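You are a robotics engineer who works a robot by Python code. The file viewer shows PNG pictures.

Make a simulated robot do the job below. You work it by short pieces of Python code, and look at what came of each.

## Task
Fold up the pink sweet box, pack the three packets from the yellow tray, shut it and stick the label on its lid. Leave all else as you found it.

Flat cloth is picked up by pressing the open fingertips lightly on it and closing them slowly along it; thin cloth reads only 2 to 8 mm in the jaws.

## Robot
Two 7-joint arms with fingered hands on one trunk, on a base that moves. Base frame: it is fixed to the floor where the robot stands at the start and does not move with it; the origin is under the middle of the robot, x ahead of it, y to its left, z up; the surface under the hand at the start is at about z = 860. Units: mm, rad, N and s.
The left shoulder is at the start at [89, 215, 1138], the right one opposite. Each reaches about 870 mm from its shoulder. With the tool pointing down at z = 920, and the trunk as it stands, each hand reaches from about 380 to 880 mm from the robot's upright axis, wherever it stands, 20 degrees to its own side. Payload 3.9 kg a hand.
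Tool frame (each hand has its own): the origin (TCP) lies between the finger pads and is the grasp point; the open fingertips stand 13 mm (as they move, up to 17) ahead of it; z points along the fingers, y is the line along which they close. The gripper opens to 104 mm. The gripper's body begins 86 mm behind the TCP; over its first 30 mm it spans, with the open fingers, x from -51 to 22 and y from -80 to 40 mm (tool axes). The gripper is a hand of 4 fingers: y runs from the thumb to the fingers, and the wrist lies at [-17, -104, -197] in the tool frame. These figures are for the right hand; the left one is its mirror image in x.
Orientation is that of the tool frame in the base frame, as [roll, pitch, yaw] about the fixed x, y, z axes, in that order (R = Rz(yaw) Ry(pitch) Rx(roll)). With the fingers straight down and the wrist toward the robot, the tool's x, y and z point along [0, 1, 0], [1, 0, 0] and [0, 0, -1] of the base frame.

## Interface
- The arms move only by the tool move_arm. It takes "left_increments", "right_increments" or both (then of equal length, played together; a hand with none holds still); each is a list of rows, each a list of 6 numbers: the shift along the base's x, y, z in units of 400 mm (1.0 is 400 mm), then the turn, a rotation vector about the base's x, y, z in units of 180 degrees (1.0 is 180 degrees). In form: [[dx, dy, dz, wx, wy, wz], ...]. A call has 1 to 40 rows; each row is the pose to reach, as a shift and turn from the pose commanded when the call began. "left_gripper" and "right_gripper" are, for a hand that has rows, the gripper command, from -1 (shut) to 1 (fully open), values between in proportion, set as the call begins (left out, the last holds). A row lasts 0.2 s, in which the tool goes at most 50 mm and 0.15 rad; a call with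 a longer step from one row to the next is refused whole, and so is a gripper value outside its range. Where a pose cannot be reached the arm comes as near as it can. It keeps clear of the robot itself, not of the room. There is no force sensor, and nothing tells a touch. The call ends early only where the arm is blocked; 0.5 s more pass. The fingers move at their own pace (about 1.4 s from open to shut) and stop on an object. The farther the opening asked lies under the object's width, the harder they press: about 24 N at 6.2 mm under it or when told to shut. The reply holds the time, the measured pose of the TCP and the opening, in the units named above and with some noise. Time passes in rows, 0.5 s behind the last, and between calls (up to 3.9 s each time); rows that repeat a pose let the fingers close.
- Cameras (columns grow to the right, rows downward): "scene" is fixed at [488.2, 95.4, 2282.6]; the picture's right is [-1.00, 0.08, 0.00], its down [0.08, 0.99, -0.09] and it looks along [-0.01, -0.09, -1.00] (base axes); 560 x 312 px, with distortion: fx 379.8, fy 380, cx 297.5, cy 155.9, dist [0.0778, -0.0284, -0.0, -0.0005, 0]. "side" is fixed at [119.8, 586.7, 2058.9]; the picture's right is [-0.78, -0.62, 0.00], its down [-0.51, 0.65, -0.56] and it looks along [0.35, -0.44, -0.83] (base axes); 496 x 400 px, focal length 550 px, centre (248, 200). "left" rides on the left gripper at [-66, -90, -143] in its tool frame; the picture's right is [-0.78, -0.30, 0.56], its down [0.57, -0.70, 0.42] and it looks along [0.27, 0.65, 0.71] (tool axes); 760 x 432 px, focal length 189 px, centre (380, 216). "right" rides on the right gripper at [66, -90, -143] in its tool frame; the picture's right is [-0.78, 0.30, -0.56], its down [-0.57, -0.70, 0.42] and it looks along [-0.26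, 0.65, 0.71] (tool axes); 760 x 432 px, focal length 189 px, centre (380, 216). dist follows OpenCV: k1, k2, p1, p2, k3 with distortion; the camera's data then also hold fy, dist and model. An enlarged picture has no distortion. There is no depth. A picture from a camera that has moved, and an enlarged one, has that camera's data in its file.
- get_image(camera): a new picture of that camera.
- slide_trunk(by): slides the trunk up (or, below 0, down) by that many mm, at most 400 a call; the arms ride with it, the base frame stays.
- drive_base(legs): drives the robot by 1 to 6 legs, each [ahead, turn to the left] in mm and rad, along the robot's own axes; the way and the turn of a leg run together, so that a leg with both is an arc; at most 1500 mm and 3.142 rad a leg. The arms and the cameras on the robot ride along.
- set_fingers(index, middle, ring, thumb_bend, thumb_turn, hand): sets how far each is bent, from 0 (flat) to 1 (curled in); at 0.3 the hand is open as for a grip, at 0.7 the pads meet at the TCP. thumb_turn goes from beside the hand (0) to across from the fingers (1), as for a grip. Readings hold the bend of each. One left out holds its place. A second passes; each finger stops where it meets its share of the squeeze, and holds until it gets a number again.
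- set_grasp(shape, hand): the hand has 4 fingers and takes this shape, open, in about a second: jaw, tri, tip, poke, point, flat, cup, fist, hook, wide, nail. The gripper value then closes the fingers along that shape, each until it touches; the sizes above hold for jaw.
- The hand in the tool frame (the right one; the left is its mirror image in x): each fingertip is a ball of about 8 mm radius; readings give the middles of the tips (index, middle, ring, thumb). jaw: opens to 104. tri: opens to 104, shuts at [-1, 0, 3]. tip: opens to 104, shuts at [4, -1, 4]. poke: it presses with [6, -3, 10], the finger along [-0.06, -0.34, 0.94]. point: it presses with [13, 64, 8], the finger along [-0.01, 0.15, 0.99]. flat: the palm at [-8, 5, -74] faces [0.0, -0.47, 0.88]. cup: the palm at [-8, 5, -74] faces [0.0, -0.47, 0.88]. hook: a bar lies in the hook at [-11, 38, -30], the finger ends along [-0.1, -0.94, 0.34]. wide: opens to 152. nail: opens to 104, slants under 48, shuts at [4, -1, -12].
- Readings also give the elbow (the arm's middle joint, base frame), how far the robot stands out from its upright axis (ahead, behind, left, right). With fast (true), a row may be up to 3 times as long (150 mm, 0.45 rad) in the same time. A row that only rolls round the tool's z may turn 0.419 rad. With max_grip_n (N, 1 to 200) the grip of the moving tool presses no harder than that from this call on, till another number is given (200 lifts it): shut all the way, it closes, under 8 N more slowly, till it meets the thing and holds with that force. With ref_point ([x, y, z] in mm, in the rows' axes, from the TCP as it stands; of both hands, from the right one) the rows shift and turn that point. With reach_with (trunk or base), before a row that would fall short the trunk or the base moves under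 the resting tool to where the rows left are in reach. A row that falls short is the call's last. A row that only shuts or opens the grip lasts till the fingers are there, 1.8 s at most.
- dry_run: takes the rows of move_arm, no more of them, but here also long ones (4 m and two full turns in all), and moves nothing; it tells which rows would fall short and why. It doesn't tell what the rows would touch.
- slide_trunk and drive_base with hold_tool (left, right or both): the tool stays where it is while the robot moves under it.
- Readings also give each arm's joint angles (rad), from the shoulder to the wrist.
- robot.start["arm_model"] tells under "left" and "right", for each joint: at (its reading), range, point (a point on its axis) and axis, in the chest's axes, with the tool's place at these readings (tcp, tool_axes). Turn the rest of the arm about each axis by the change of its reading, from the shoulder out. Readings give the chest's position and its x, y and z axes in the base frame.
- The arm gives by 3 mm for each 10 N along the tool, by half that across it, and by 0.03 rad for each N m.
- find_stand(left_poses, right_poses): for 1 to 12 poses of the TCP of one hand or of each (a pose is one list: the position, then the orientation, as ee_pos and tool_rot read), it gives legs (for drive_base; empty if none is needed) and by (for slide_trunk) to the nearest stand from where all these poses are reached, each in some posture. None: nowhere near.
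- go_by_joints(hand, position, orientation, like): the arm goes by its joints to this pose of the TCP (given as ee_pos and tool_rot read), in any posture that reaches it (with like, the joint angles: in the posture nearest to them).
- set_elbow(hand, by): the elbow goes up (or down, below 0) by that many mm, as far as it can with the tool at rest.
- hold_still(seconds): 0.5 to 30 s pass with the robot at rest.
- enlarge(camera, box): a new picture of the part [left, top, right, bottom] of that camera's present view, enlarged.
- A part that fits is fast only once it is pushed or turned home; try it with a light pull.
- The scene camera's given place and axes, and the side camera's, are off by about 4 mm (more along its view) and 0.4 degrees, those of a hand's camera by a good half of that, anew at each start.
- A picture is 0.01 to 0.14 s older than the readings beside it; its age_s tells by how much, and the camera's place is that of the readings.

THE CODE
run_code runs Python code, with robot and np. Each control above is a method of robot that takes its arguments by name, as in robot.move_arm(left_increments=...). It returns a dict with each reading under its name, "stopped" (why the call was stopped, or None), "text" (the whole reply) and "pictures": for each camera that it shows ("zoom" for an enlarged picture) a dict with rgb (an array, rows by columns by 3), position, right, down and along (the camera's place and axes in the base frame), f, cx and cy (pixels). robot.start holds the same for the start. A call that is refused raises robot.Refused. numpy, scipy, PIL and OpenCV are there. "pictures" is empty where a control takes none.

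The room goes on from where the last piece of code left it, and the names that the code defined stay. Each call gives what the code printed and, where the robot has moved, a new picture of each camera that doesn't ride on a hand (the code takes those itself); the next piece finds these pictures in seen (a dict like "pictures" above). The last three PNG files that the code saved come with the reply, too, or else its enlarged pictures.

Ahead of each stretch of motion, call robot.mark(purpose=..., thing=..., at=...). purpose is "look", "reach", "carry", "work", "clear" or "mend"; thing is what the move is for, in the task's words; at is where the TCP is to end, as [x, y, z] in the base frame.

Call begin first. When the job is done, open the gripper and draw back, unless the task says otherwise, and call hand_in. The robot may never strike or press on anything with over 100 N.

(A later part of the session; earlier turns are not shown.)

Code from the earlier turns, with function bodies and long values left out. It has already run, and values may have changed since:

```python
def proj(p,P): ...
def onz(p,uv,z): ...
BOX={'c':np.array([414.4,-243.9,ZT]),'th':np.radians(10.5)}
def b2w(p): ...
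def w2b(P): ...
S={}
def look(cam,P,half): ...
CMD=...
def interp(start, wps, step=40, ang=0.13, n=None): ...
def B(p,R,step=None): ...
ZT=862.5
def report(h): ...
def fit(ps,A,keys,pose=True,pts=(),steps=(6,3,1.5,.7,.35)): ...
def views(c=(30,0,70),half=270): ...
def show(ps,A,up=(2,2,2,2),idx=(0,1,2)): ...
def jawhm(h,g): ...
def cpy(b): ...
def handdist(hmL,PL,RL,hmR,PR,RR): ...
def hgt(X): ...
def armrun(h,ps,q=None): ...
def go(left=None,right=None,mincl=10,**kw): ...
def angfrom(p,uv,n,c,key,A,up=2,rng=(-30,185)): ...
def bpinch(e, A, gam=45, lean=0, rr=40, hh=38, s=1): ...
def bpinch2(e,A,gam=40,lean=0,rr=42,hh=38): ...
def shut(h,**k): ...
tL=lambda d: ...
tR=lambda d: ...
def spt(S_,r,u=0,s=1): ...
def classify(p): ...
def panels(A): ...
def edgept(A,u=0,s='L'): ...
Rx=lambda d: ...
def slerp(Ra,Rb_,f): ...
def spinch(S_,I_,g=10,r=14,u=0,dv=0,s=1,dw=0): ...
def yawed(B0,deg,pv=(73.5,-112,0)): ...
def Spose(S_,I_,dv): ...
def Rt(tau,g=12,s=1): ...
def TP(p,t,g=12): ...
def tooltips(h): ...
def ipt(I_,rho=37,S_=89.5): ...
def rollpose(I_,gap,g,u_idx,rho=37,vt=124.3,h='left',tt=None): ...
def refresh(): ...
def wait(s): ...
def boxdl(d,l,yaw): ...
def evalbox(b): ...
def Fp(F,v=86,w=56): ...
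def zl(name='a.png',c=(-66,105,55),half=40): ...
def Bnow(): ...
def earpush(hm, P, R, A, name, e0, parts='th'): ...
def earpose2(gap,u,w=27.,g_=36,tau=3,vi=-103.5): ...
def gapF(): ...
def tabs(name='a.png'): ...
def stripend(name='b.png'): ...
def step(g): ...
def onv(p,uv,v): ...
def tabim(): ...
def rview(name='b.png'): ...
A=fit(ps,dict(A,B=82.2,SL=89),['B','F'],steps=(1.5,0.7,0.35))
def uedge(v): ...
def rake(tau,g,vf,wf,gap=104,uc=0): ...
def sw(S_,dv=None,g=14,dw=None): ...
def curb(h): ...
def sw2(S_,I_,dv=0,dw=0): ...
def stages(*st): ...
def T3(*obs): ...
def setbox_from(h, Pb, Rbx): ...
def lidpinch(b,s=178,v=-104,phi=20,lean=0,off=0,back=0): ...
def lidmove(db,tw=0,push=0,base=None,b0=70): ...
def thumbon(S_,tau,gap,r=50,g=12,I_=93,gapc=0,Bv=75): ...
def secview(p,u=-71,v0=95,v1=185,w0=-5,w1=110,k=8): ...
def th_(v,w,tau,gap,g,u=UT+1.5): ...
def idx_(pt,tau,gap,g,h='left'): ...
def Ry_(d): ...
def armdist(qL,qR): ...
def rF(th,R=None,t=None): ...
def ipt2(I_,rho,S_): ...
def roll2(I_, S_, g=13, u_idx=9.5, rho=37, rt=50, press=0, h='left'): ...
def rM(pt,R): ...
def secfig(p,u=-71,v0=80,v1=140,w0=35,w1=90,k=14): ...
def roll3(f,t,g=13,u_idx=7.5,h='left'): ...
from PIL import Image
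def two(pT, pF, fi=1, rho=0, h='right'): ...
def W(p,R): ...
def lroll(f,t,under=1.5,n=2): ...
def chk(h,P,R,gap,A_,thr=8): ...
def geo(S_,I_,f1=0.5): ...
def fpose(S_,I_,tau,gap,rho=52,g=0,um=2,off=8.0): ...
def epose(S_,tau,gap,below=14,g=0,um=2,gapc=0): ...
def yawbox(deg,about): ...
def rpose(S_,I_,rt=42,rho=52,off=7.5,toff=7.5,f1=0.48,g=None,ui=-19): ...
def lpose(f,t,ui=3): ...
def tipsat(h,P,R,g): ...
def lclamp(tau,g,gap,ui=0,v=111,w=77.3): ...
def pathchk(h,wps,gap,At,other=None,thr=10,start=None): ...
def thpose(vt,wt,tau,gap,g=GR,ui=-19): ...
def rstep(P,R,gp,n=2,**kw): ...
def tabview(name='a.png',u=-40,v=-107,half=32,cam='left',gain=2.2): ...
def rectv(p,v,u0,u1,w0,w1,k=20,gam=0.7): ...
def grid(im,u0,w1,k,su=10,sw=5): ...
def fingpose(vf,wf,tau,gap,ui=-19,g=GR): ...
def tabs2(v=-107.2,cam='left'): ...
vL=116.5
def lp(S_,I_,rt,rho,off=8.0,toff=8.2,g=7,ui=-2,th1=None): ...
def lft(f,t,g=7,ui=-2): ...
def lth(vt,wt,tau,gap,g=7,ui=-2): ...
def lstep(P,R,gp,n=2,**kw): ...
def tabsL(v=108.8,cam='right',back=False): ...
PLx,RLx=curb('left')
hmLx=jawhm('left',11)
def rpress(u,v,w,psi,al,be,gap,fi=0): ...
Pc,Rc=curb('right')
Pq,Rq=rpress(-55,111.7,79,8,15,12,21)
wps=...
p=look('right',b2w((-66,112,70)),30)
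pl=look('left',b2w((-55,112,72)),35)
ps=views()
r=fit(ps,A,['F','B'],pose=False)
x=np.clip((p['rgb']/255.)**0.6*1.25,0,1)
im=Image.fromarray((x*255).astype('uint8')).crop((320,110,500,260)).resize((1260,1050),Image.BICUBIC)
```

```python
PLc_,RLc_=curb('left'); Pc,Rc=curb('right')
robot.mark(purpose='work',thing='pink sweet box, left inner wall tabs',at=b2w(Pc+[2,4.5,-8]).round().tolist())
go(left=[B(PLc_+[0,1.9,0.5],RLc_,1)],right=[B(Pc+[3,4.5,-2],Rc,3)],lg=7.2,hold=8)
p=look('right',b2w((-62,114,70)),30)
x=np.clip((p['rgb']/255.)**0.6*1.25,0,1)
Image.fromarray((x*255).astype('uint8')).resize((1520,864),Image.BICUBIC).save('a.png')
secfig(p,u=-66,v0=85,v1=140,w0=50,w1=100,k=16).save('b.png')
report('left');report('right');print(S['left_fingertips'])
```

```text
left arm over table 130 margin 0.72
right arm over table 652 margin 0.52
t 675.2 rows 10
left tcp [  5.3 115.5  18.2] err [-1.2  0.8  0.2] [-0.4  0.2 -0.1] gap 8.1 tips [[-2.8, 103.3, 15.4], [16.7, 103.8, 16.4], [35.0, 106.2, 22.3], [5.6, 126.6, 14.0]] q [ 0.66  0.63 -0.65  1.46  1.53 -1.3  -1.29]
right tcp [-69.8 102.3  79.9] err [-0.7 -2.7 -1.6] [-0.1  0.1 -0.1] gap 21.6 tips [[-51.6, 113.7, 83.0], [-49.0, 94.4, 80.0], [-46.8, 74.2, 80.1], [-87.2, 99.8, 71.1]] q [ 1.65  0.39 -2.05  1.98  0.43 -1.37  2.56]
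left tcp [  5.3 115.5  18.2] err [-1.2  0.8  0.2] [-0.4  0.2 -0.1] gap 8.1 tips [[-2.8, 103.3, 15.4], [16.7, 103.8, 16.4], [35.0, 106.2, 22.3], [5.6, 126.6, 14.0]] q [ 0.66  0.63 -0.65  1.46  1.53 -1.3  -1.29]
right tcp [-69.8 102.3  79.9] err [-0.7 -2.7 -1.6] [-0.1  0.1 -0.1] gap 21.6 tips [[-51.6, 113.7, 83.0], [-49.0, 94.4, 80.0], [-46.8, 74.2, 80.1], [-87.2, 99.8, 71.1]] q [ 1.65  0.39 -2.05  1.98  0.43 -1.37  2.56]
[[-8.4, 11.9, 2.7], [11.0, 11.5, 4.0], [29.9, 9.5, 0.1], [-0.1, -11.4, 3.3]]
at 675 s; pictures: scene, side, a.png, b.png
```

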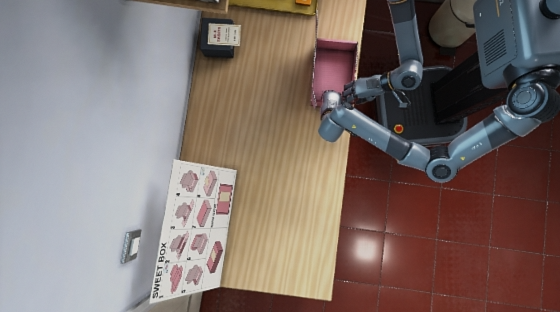

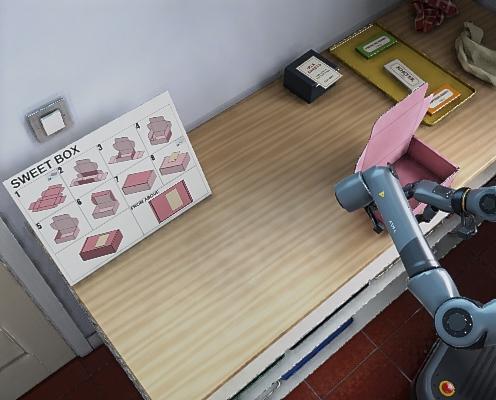

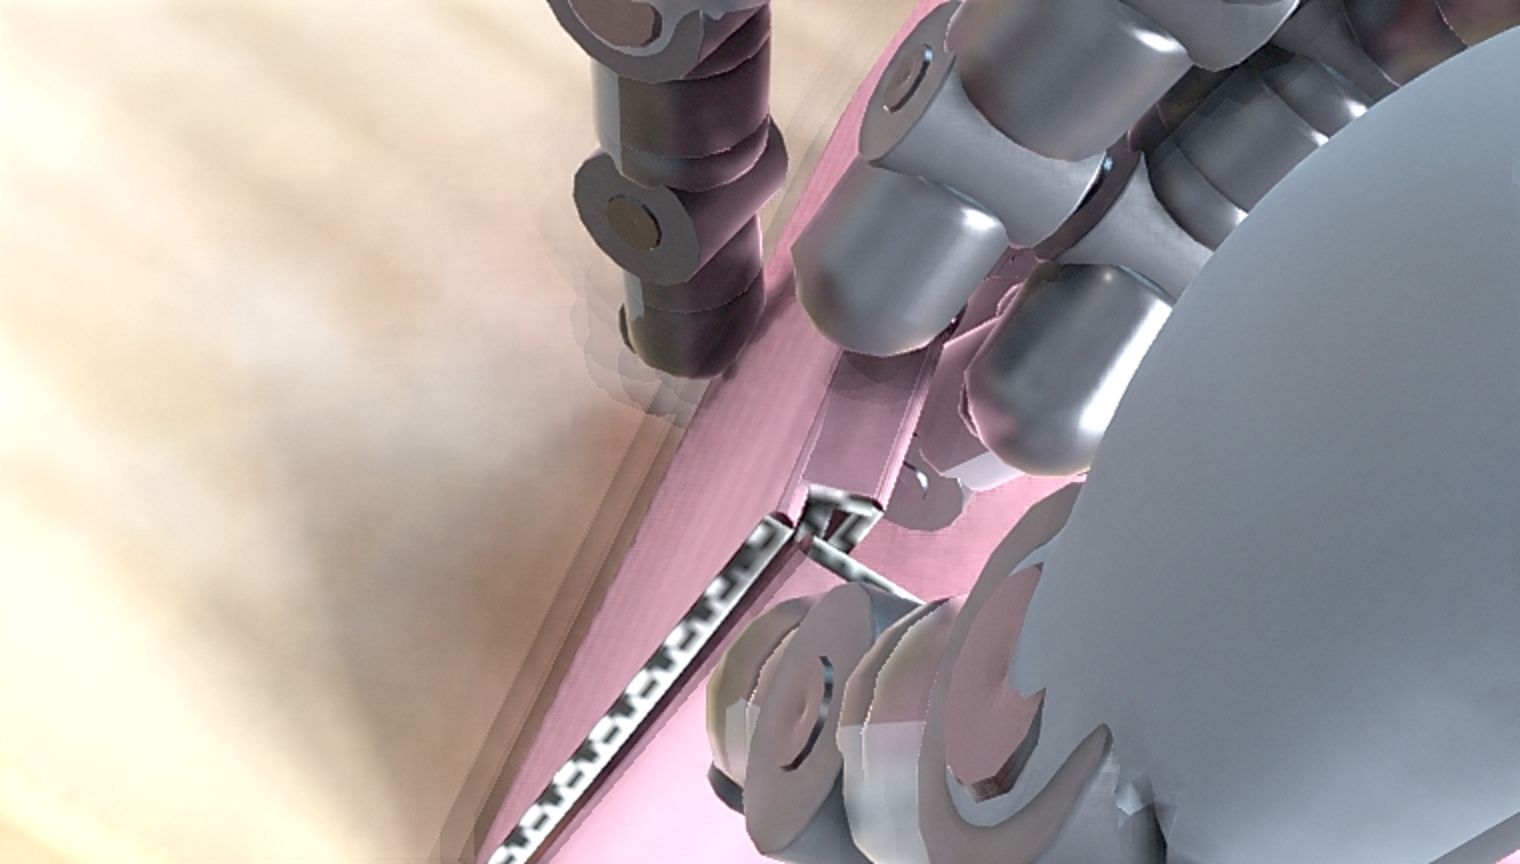

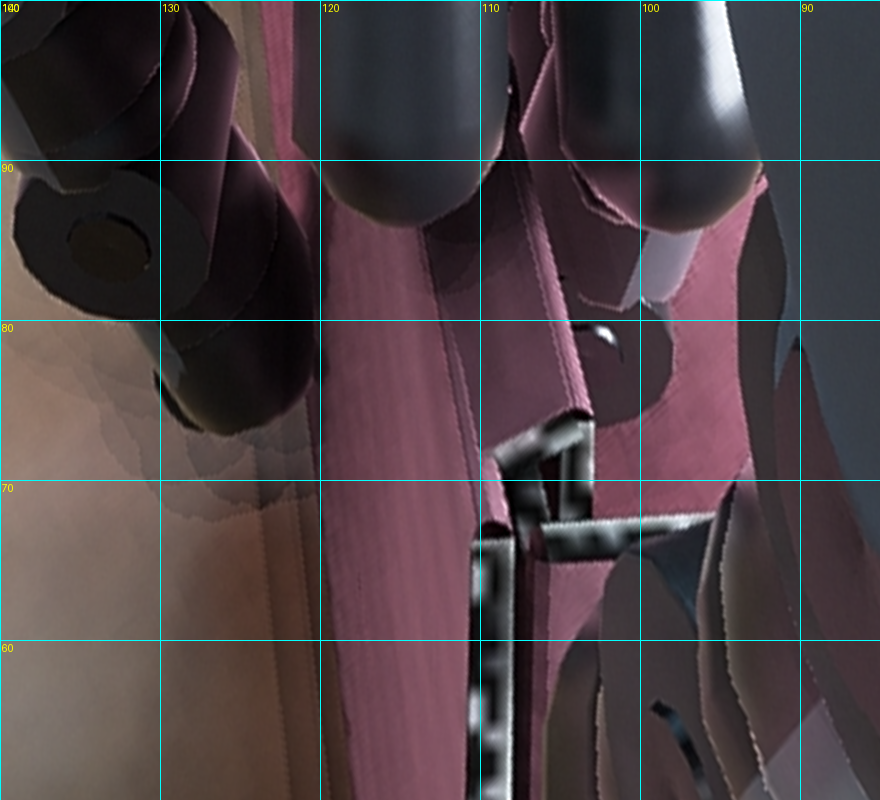

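```python
sv=cpy(BOX)
yawbox(7.3,(5,119))
ps=views()
r=fit(ps,A,['F','B'],pose=True)
show(ps,r,idx=(0,1,3))
for name,uv,w in [('wall top front',(778,520),68.5),('strip inner corner',(878,507),72.8),('strip inner far',(935,352),72.8),('strip outer corner',(805,487),71),('strip outer far',(842,355),71),('wall base',(480,860),1.3),('wall base2',(700,410),1.3)]:
    print(name,w2b(onz(p,np.array(uv)/2,ZT+w)).round(1))
print('index',w2b(onz(p,np.array((885,280))/2,ZT+83)).round(1))
report('left');report('right')
```

```text
Traceback (most recent call last):
  File "code454", line 3, in <module>
    yawbox(7.3,(5,119))
    ~~~~~~^^^^^^^^^^^^^
  File "code379", line 2, in yawbox
    a=b2w(about); d=np.radians(deg); BOX['c']=a+Rz(d)@(BOX['c']-a); BOX['th']=BOX['th']+d
  File "code13", line 5, in b2w
    def b2w(p): return BOX['c']+np.array(p,float)@Rz(BOX['th']).T
                                ~~~~~~~~~~~~~~~~~^~~~~~~~~~~~~~~~
ValueError: matmul: Input operand 1 has a mismatch in its core dimension 0, with gufunc signature (n?,k),(k,m?)->(n?,m?) (size 3 is different from 2)
at 675 s; pictures: none, as the robot has not moved
```

```python
yawbox(7.3,(5,119,0))
ps=views()
r=fit(ps,A,['F','B'],pose=True)
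show(ps,r,idx=(0,1,3))
for name,uv,w in [('wall top front',(778,520),68.5),('strip inner corner',(878,507),72.8),('strip inner far',(935,352),72.8),('strip outer corner',(805,487),71),('strip outer far',(842,355),71),('wall base',(480,860),1.3),('wall base2',(700,410),1.3)]:
    print(name,w2b(onz(p,np.array(uv)/2,ZT+w)).round(1))
print('index',w2b(onz(p,np.array((885,280))/2,ZT+83)).round(1))
report('left');report('right')
```

```text
{'B': 89.0, 'lid': -1, 'wL': 12, 'wR': 2.0, 'tuck': 0, 'SL': 90, 'SR': 90, 'F': 90.0, 'eFL': 88, 'eFR': 88, 'eBR': 88, 'eBL': 88, 'IL': 180, 'roll': 0, 'pitch': 0.0, 'IR': 180, 'rollL': 0} shift [-3.2  0.4  0. ] dth -2.25 edge u -89.8
wall top front [-70.2 115.9  68.5]
strip inner corner [-67.4 109.3  72.8]
strip inner far [-46.  109.   72.8]
strip outer corner [-67.8 115.4  71. ]
strip outer far [-50.9 116.6  71. ]
wall base [-64.4 117.7   1.3]
wall base2 [  8.  116.8   1.3]
index [-53.7 118.   83. ]
left tcp [  3.5 115.3  18.2] err [-1.1  0.9  0.2] [-0.3  0.2 -0.1] gap 8.1 tips [[-5.6, 103.9, 15.4], [13.8, 102.6, 16.4], [32.2, 103.4, 22.3], [4.8, 126.3, 14.0]] q [ 0.66  0.63 -0.65  1.46  1.53 -1.3  -1.29]
right tcp [-72.5 108.7  79.9] err [-0.9 -2.6 -1.6] [-0.   0.1 -0.1] gap 21.6 tips [[-53.3, 118.5, 83.0], [-52.5, 99.0, 80.0], [-52.1, 78.8, 80.1], [-90.0, 107.8, 71.1]] q [ 1.65  0.39 -2.05  1.98  0.43 -1.37  2.56]
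at 675 s; pictures: a.png, b.png, c.png
```

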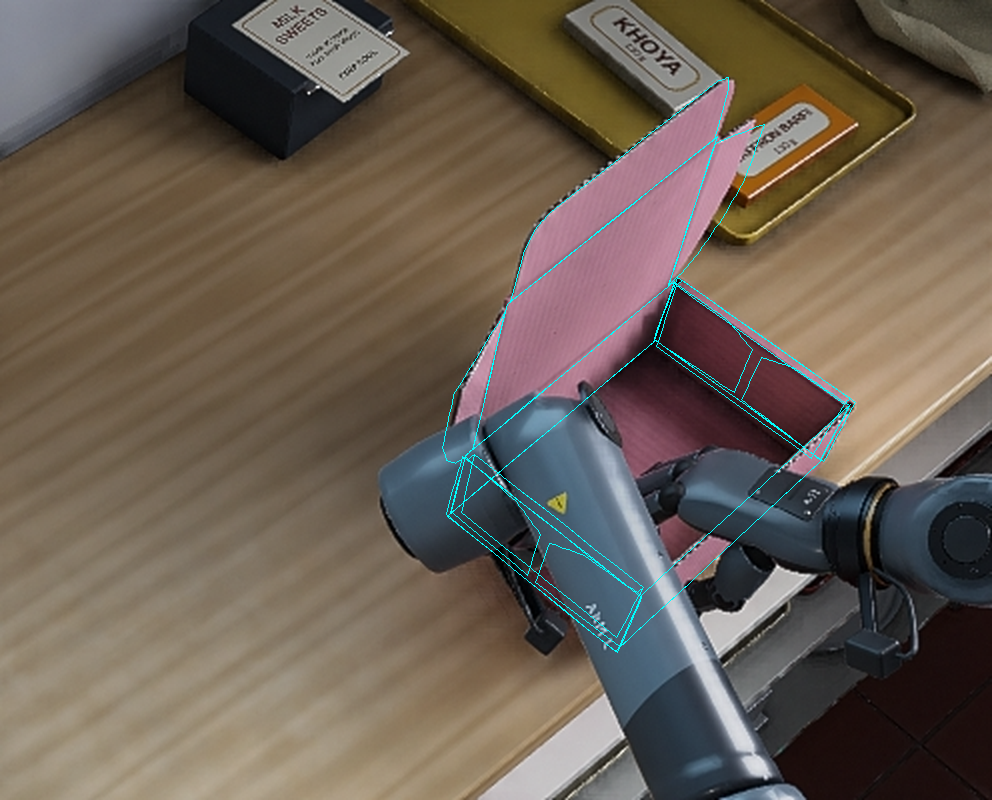

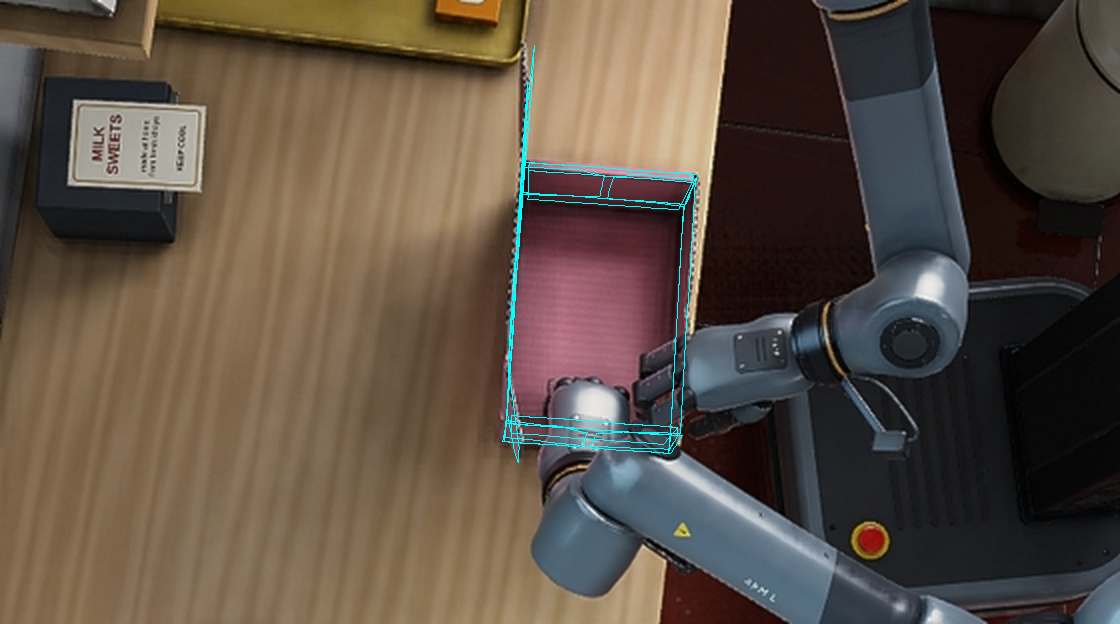

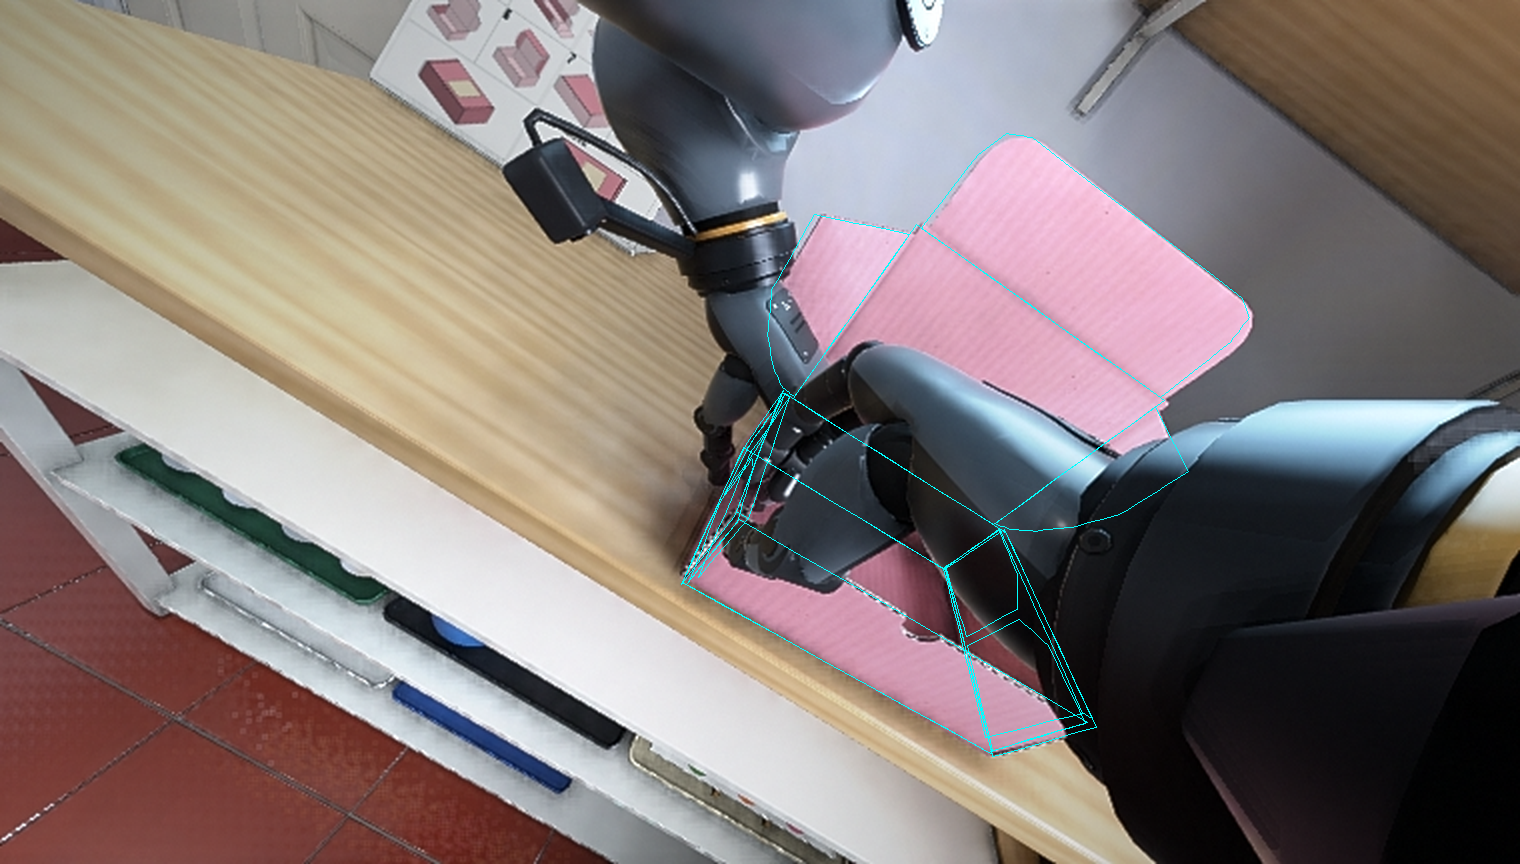

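```python
A.update({'F':90,'B':89})
Pc,Rc=curb('right')
go(right=[B(Pc+[0,-3.5,2],Rc,5),B(Pc+[0,-7.3,1.5],Rc,5)])
p=look('right',b2w((-62,112,70)),30)
secfig(p,u=-68,v0=85,v1=140,w0=50,w1=100,k=16).save('a.png')
print('index',w2b(onz(p,np.array(proj(p,b2w((-53.3,111,84.5))))[0],ZT+84.5)).round(1))
go(right=[B(Pc+[0,-7.3,-3],Rc,4.5),B(Pc+[0,-7.3,-13],Rc,3.4)],hold=1)
p=look('right',b2w((-62,112,70)),30)
secfig(p,u=-68,v0=85,v1=140,w0=50,w1=100,k=16).save('b.png')
x=np.clip((p['rgb']/255.)**0.6*1.25,0,1)
Image.fromarray((x*255).astype('uint8')).resize((1520,864),Image.BICUBIC).save('c.png')
report('left');report('right');print(S['left_fingertips'])
```

```text
right arm over table 348 margin 0.52
t 676.1 rows 2
right tcp [-71.2 102.5  82.1] err [ 0.3 -1.6 -0.9] [-0.   0.1 -0.1] gap 21.6 tips [[-52.1, 112.3, 85.2], [-51.2, 92.8, 82.2], [-50.8, 72.6, 82.4], [-88.7, 101.6, 73.3]] q [ 1.66  0.42 -2.06  2.    0.42 -1.37  2.57]
index [-53.3 111.   84.5]
right arm over table 344 margin 0.5
t 677.6 rows 5
right tcp [-72.2 104.1  74.8] err [-0.7  0.   6.3] [ 0.6 -1.  -0.2] gap 20.2 tips [[-53.2, 114.8, 77.2], [-52.2, 94.3, 75.2], [-51.9, 74.1, 75.1], [-89.6, 103.3, 65.6]] q [ 1.63  0.39 -2.07  1.98  0.39 -1.39  2.58]
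left tcp [  2.8 114.9  18. ] err [-1.8  0.5  0. ] [-0.3  0.2 -0.1] gap 7.4 tips [[-6.1, 104.2, 13.8], [13.2, 104.1, 16.4], [31.3, 104.0, 22.4], [3.8, 127.3, 13.9]] q [ 0.66  0.63 -0.65  1.46  1.53 -1.3  -1.3 ]
right tcp [-72.2 104.1  74.8] err [-0.7  0.   6.3] [ 0.6 -1.  -0.2] gap 20.2 tips [[-53.2, 114.8, 77.2], [-52.2, 94.3, 75.2], [-51.9, 74.1, 75.1], [-89.6, 103.3, 65.6]] q [ 1.63  0.39 -2.07  1.98  0.39 -1.39  2.58]
[[-8.5, 11.1, 4.1], [10.9, 9.7, 3.7], [29.6, 8.7, -0.2], [-0.5, -12.7, 3.1]]
at 678 s; pictures: scene, side, a.png, b.png, c.png
```

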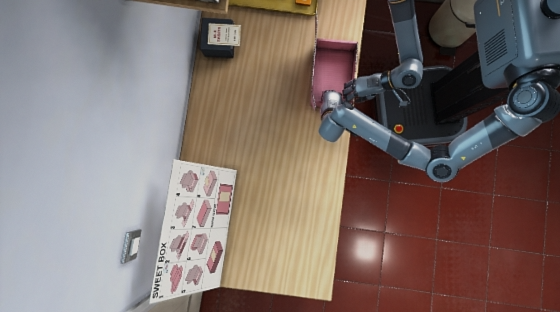

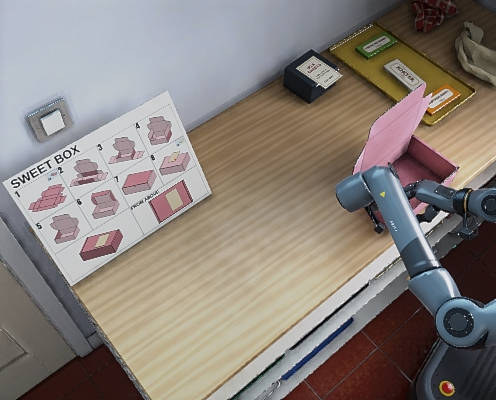

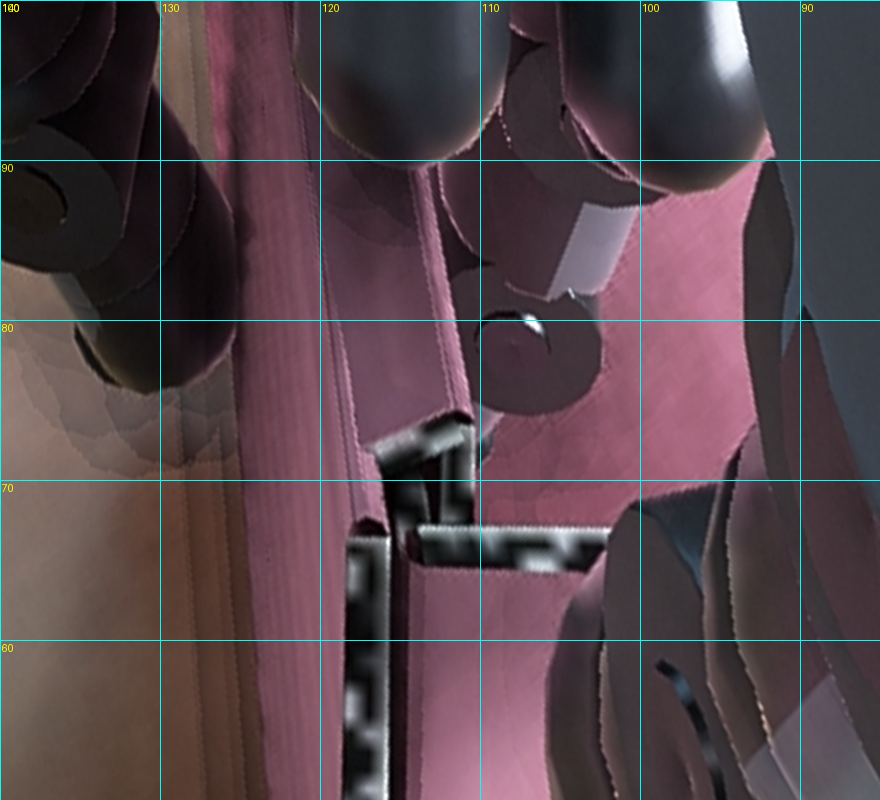

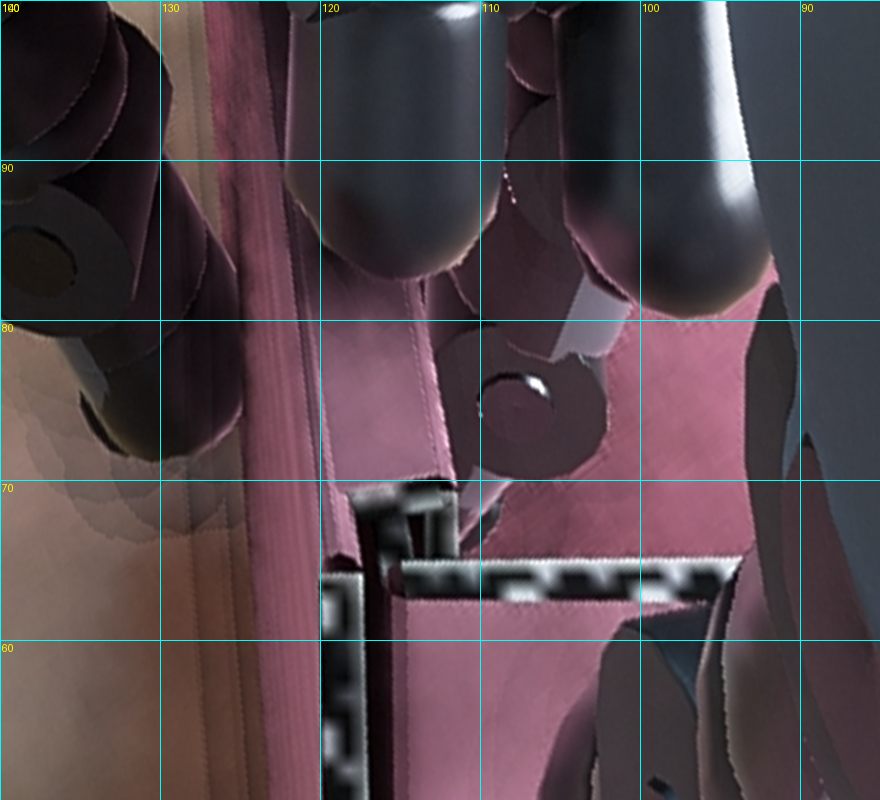

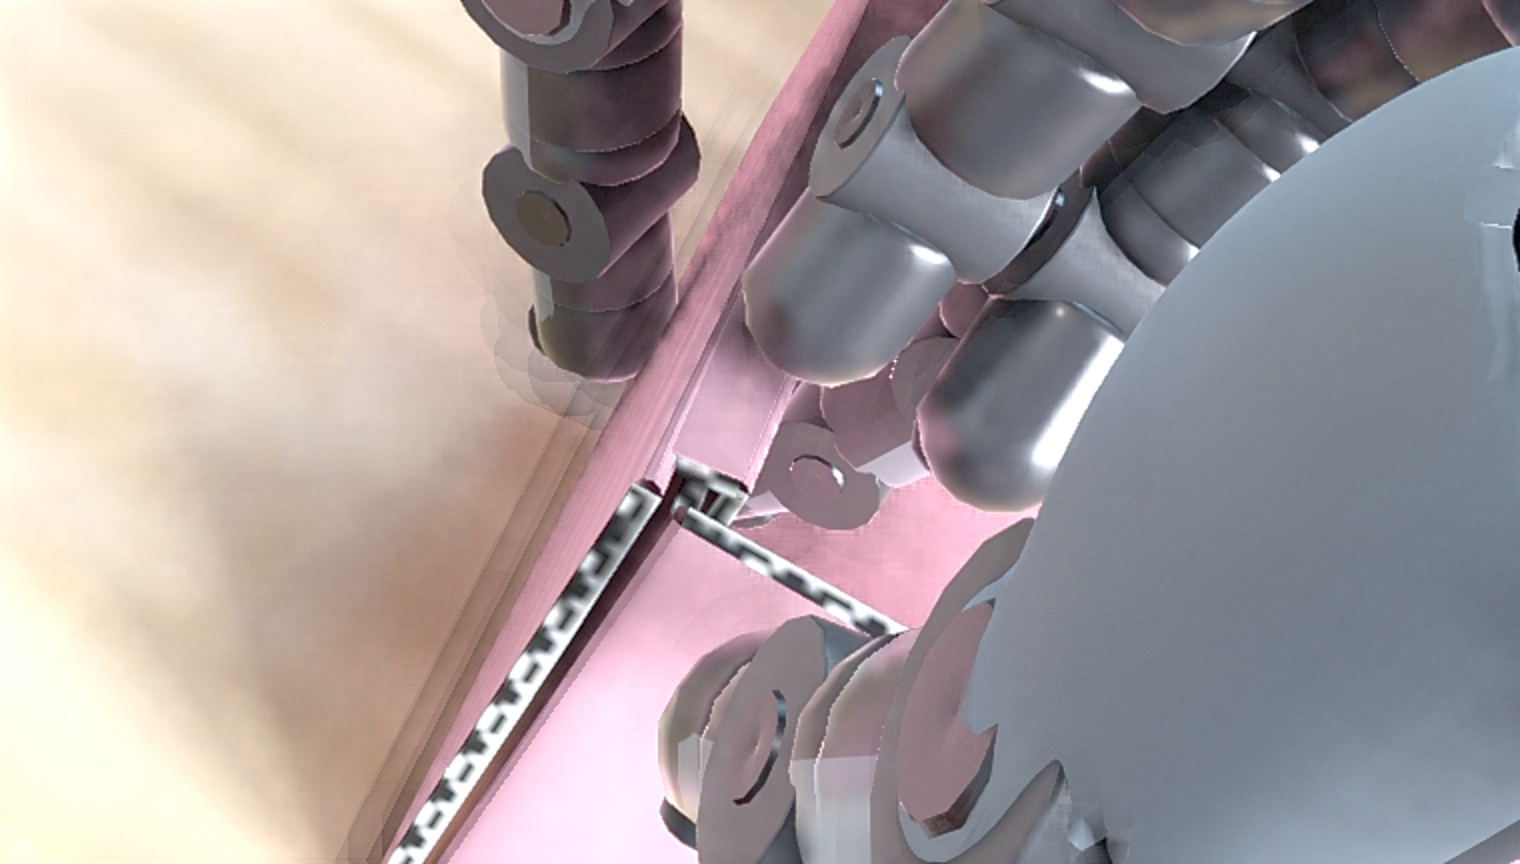

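```python
Pc,Rc=curb('right'); PLc_,RLc_=curb('left')
go(right=[B(Pc+[0,-1.0,-4.5],Rc,2.3)],hold=2)
p=look('right',b2w((-62,112,70)),30)
i1=secfig(p,u=-68,v0=95,v1=130,w0=55,w1=85,k=20)
robot.mark(purpose='clear',thing='pink sweet box, left inner wall',at=b2w(PLc_+[0,-2,3]).round().tolist())
go(left=[B(PLc_+[0,0,0.5],RLc_,5),B(PLc_+[0,-1.5,3],RLc_,5)],lg=22,hold=2)
p=look('right',b2w((-62,112,70)),30)
i2=secfig(p,u=-68,v0=95,v1=130,w0=55,w1=85,k=20)
Image.fromarray(np.hstack([np.array(i1),np.array(i2)])).save('a.png')
x=np.clip((p['rgb']/255.)**0.6*1.25,0,1)
Image.fromarray((x*255).astype('uint8')).resize((1520,864),Image.BICUBIC).save('c.png')
report('left');report('right')
```

```text
right arm over table 632 margin 0.52
t 679.1 rows 5
right tcp [-71.8 102.9  74.9] err [-0.3 -0.2 10.9] [ 0.9 -1.6 -0.3] gap 20.2 tips [[-53.4, 111.5, 78.5], [-51.9, 93.1, 75.4], [-51.6, 72.8, 75.3], [-89.1, 102.2, 65.6]] q [ 1.62  0.39 -2.07  1.98  0.37 -1.39  2.59]
left arm over table 130 margin 0.72
t 681.5 rows 4
left tcp [  4.1 114.1  20.7] err [-0.5  1.1 -0.3] [-0.3  0.2 -0.1] gap 21.4 tips [[-4.6, 95.6, 17.0], [13.9, 94.5, 20.1], [33.8, 92.2, 24.1], [5.9, 133.7, 17.1]] q [ 0.67  0.63 -0.65  1.46  1.53 -1.3  -1.29]
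left tcp [  4.1 114.1  20.7] err [-0.5  1.1 -0.3] [-0.3  0.2 -0.1] gap 21.4 tips [[-4.6, 95.6, 17.0], [13.9, 94.5, 20.1], [33.8, 92.2, 24.1], [5.9, 133.7, 17.1]] q [ 0.67  0.63 -0.65  1.46  1.53 -1.3  -1.29]
right tcp [-70.8 102.5  75. ] err [ 0.8 -0.6 11. ] [ 0.9 -1.6 -0.3] gap 20.1 tips [[-53.2, 110.6, 78.2], [-50.8, 92.7, 75.5], [-50.5, 72.5, 75.3], [-88.0, 101.8, 65.7]] q [ 1.62  0.39 -2.07  1.97  0.37 -1.39  2.59]
at 682 s; pictures: scene, side, a.png, c.png
```

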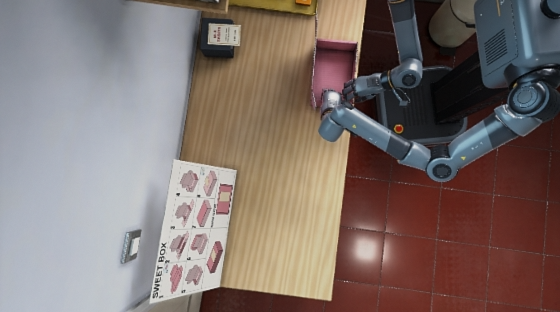

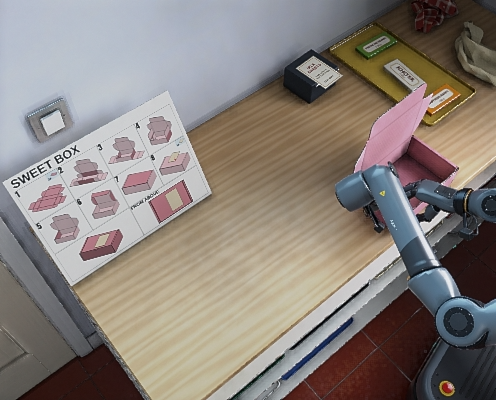

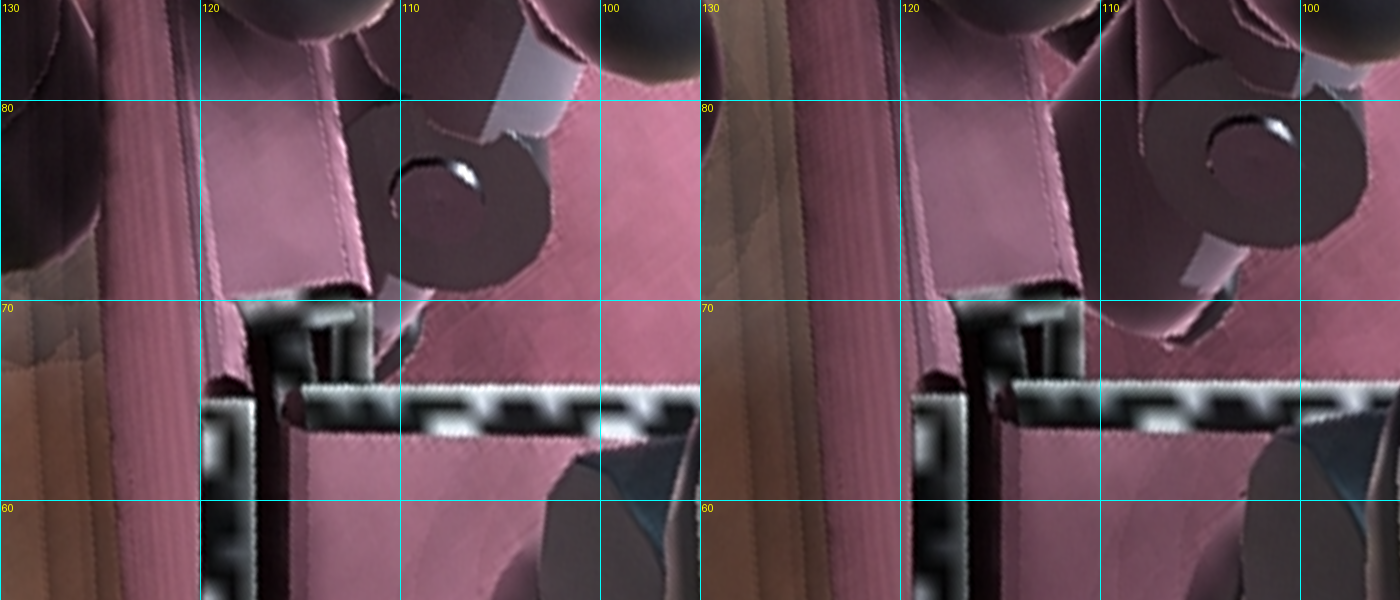

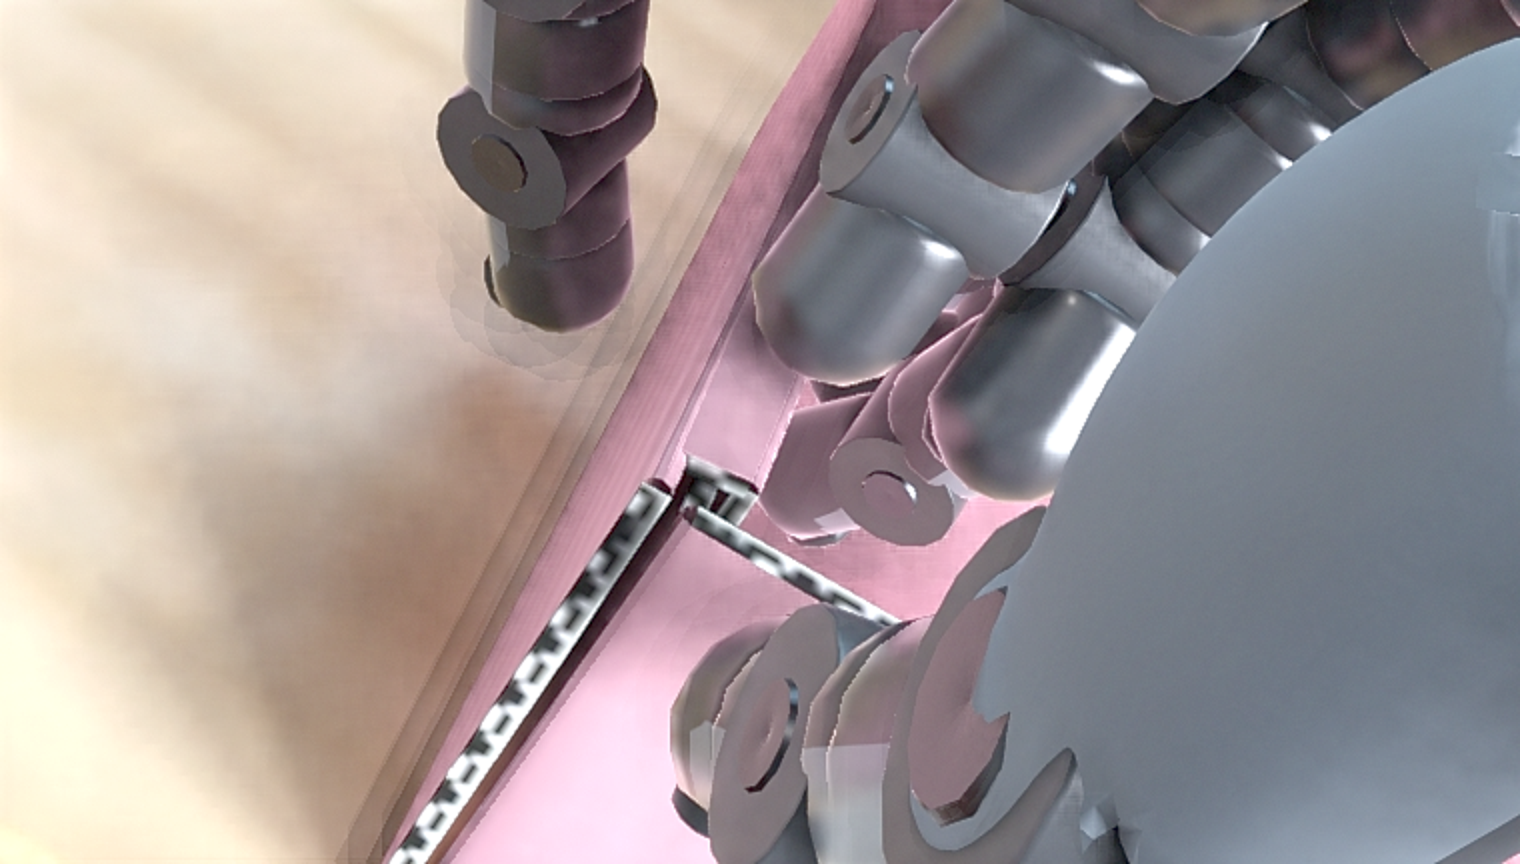

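```python
Pc,Rc=curb('right')
robot.mark(purpose='clear',thing='pink sweet box, left wall top strip',at=b2w(Pc+[0,0,20]).round().tolist())
go(right=[B(Pc+[0,0,12],Rc,2.5),B(Pc+[0,0,20],Rc,4)],hold=2)
p=look('right',b2w((-62,112,70)),30)
i3=secfig(p,u=-68,v0=95,v1=130,w0=55,w1=85,k=20)
Image.fromarray(np.hstack([np.array(i2),np.array(i3)])).save('a.png')
x=np.clip((p['rgb']/255.)**0.6*1.25,0,1)
Image.fromarray((x*255).astype('uint8')).resize((1520,864),Image.BICUBIC).save('c.png')
report('left');report('right')
```

```text
right arm over table 639 margin 0.46
t 683.6 rows 9
right tcp [-71.9 103.3  83.4] err [-0.3  0.2 -0.5] [ 0.   0.2 -0.1] gap 20.4 tips [[-54.3, 111.5, 86.0], [-51.8, 93.6, 83.5], [-51.5, 73.3, 83.7], [-89.4, 102.5, 75.2]] q [ 1.64  0.41 -2.05  2.    0.41 -1.38  2.56]
left tcp [  5.  115.2  19.5] err [ 0.4  2.3 -1.5] [-0.4  0.3 -0.1] gap 21.4 tips [[-3.7, 96.8, 15.8], [14.8, 95.7, 18.9], [34.7, 93.4, 22.9], [6.8, 134.8, 15.9]] q [ 0.66  0.62 -0.65  1.45  1.53 -1.3  -1.3 ]
right tcp [-71.9 103.3  83.4] err [-0.3  0.2 -0.5] [ 0.   0.2 -0.1] gap 20.4 tips [[-54.3, 111.5, 86.0], [-51.8, 93.6, 83.5], [-51.5, 73.3, 83.7], [-89.4, 102.5, 75.2]] q [ 1.64  0.41 -2.05  2.    0.41 -1.38  2.56]
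at 684 s; pictures: scene, side, a.png, c.png
```

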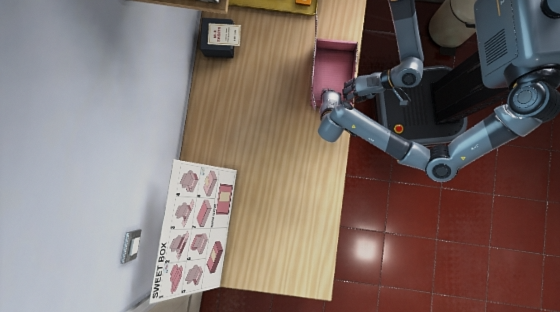

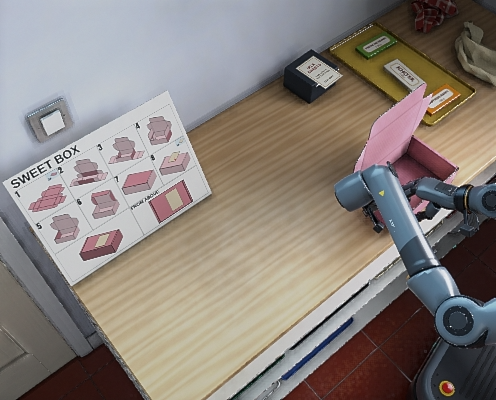

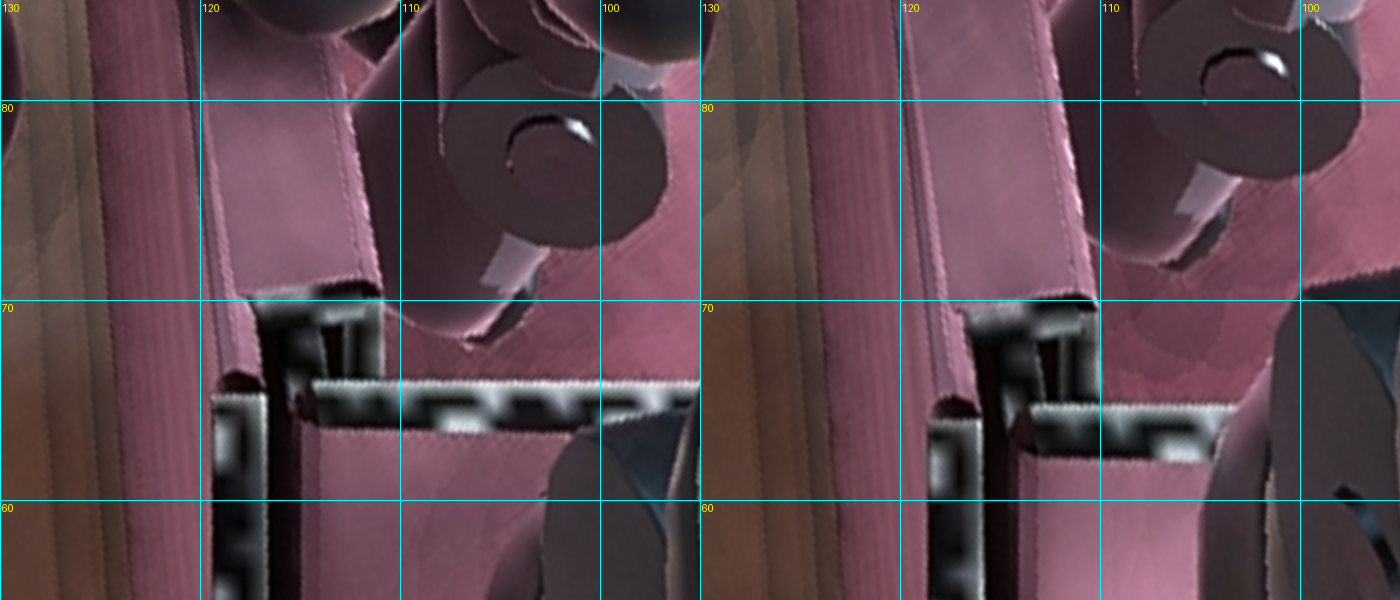

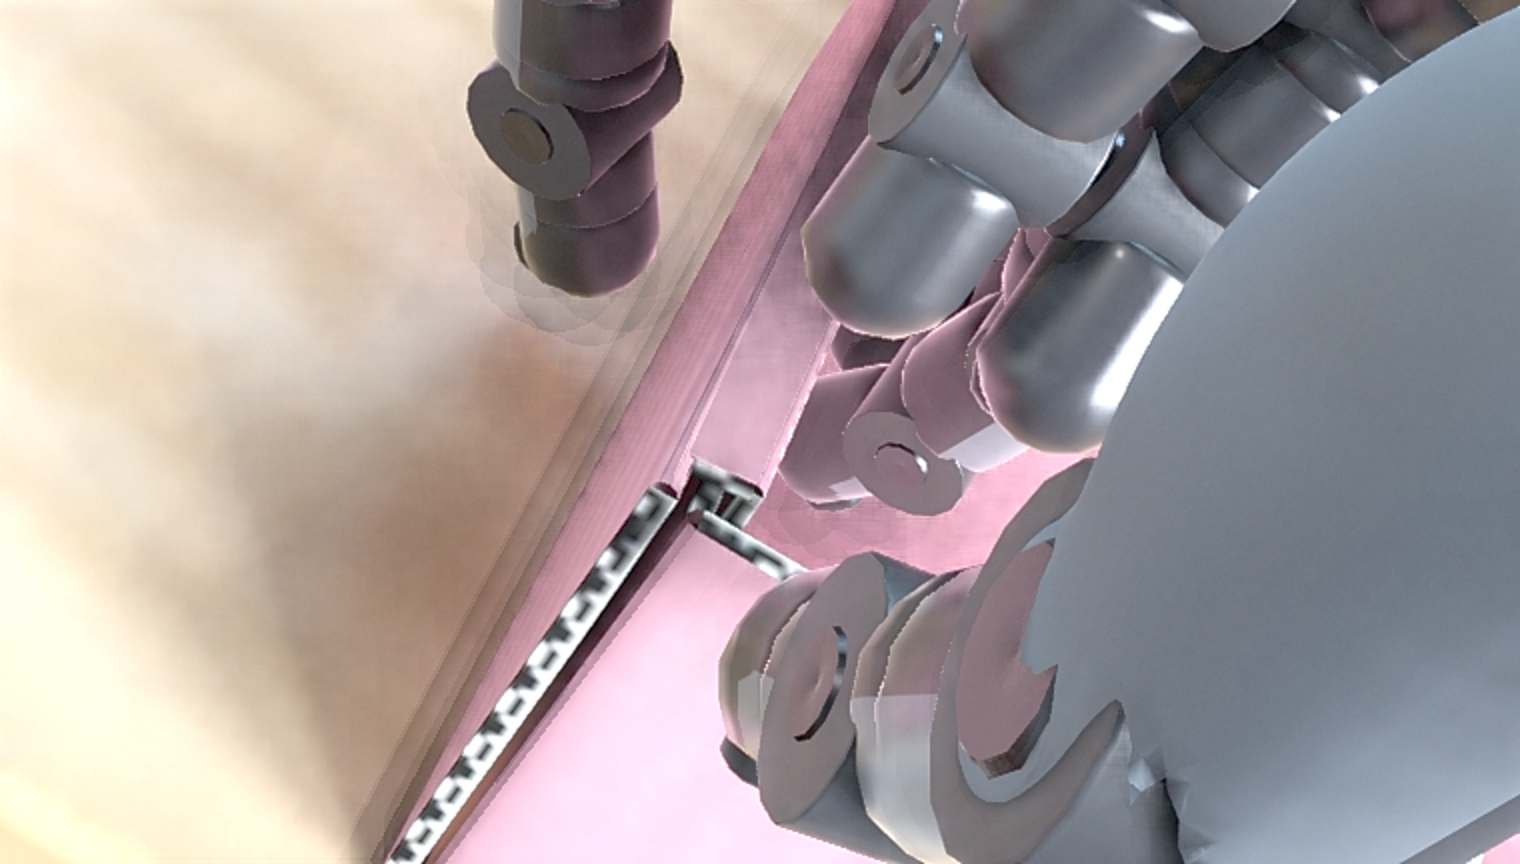

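```python
pT=look('side',np.array([540,-720,ZT+10.]),210)
Image.fromarray(pT['rgb']).resize((1488,1200),Image.BICUBIC).save('a.png')
pL=look('side',np.array([700,-505,ZT+60.]),100)
Image.fromarray(pL['rgb']).resize((992,800),Image.BICUBIC).save('b.png')
pL2=look('scene',np.array([700,-505,ZT+60.]),80)
Image.fromarray(pL2['rgb']).resize((1120,624),Image.BICUBIC).save('c.png')
print(pT['rgb'].shape,pL2['rgb'].shape)
for k in ['robot x, y, heading','stands out','chest position','chest axes','trunk travel left (down, up)']: print(k,S[k])
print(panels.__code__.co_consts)
```

```text
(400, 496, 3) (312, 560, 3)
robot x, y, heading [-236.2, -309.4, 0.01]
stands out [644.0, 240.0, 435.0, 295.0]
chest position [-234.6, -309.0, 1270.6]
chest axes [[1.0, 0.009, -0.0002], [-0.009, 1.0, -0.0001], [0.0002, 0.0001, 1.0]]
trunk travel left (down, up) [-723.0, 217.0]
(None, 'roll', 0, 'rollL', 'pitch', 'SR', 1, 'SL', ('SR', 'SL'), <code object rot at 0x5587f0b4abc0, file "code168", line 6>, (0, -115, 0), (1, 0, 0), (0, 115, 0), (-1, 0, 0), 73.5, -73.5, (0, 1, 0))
at 684 s; pictures: a.png, b.png, c.png
```

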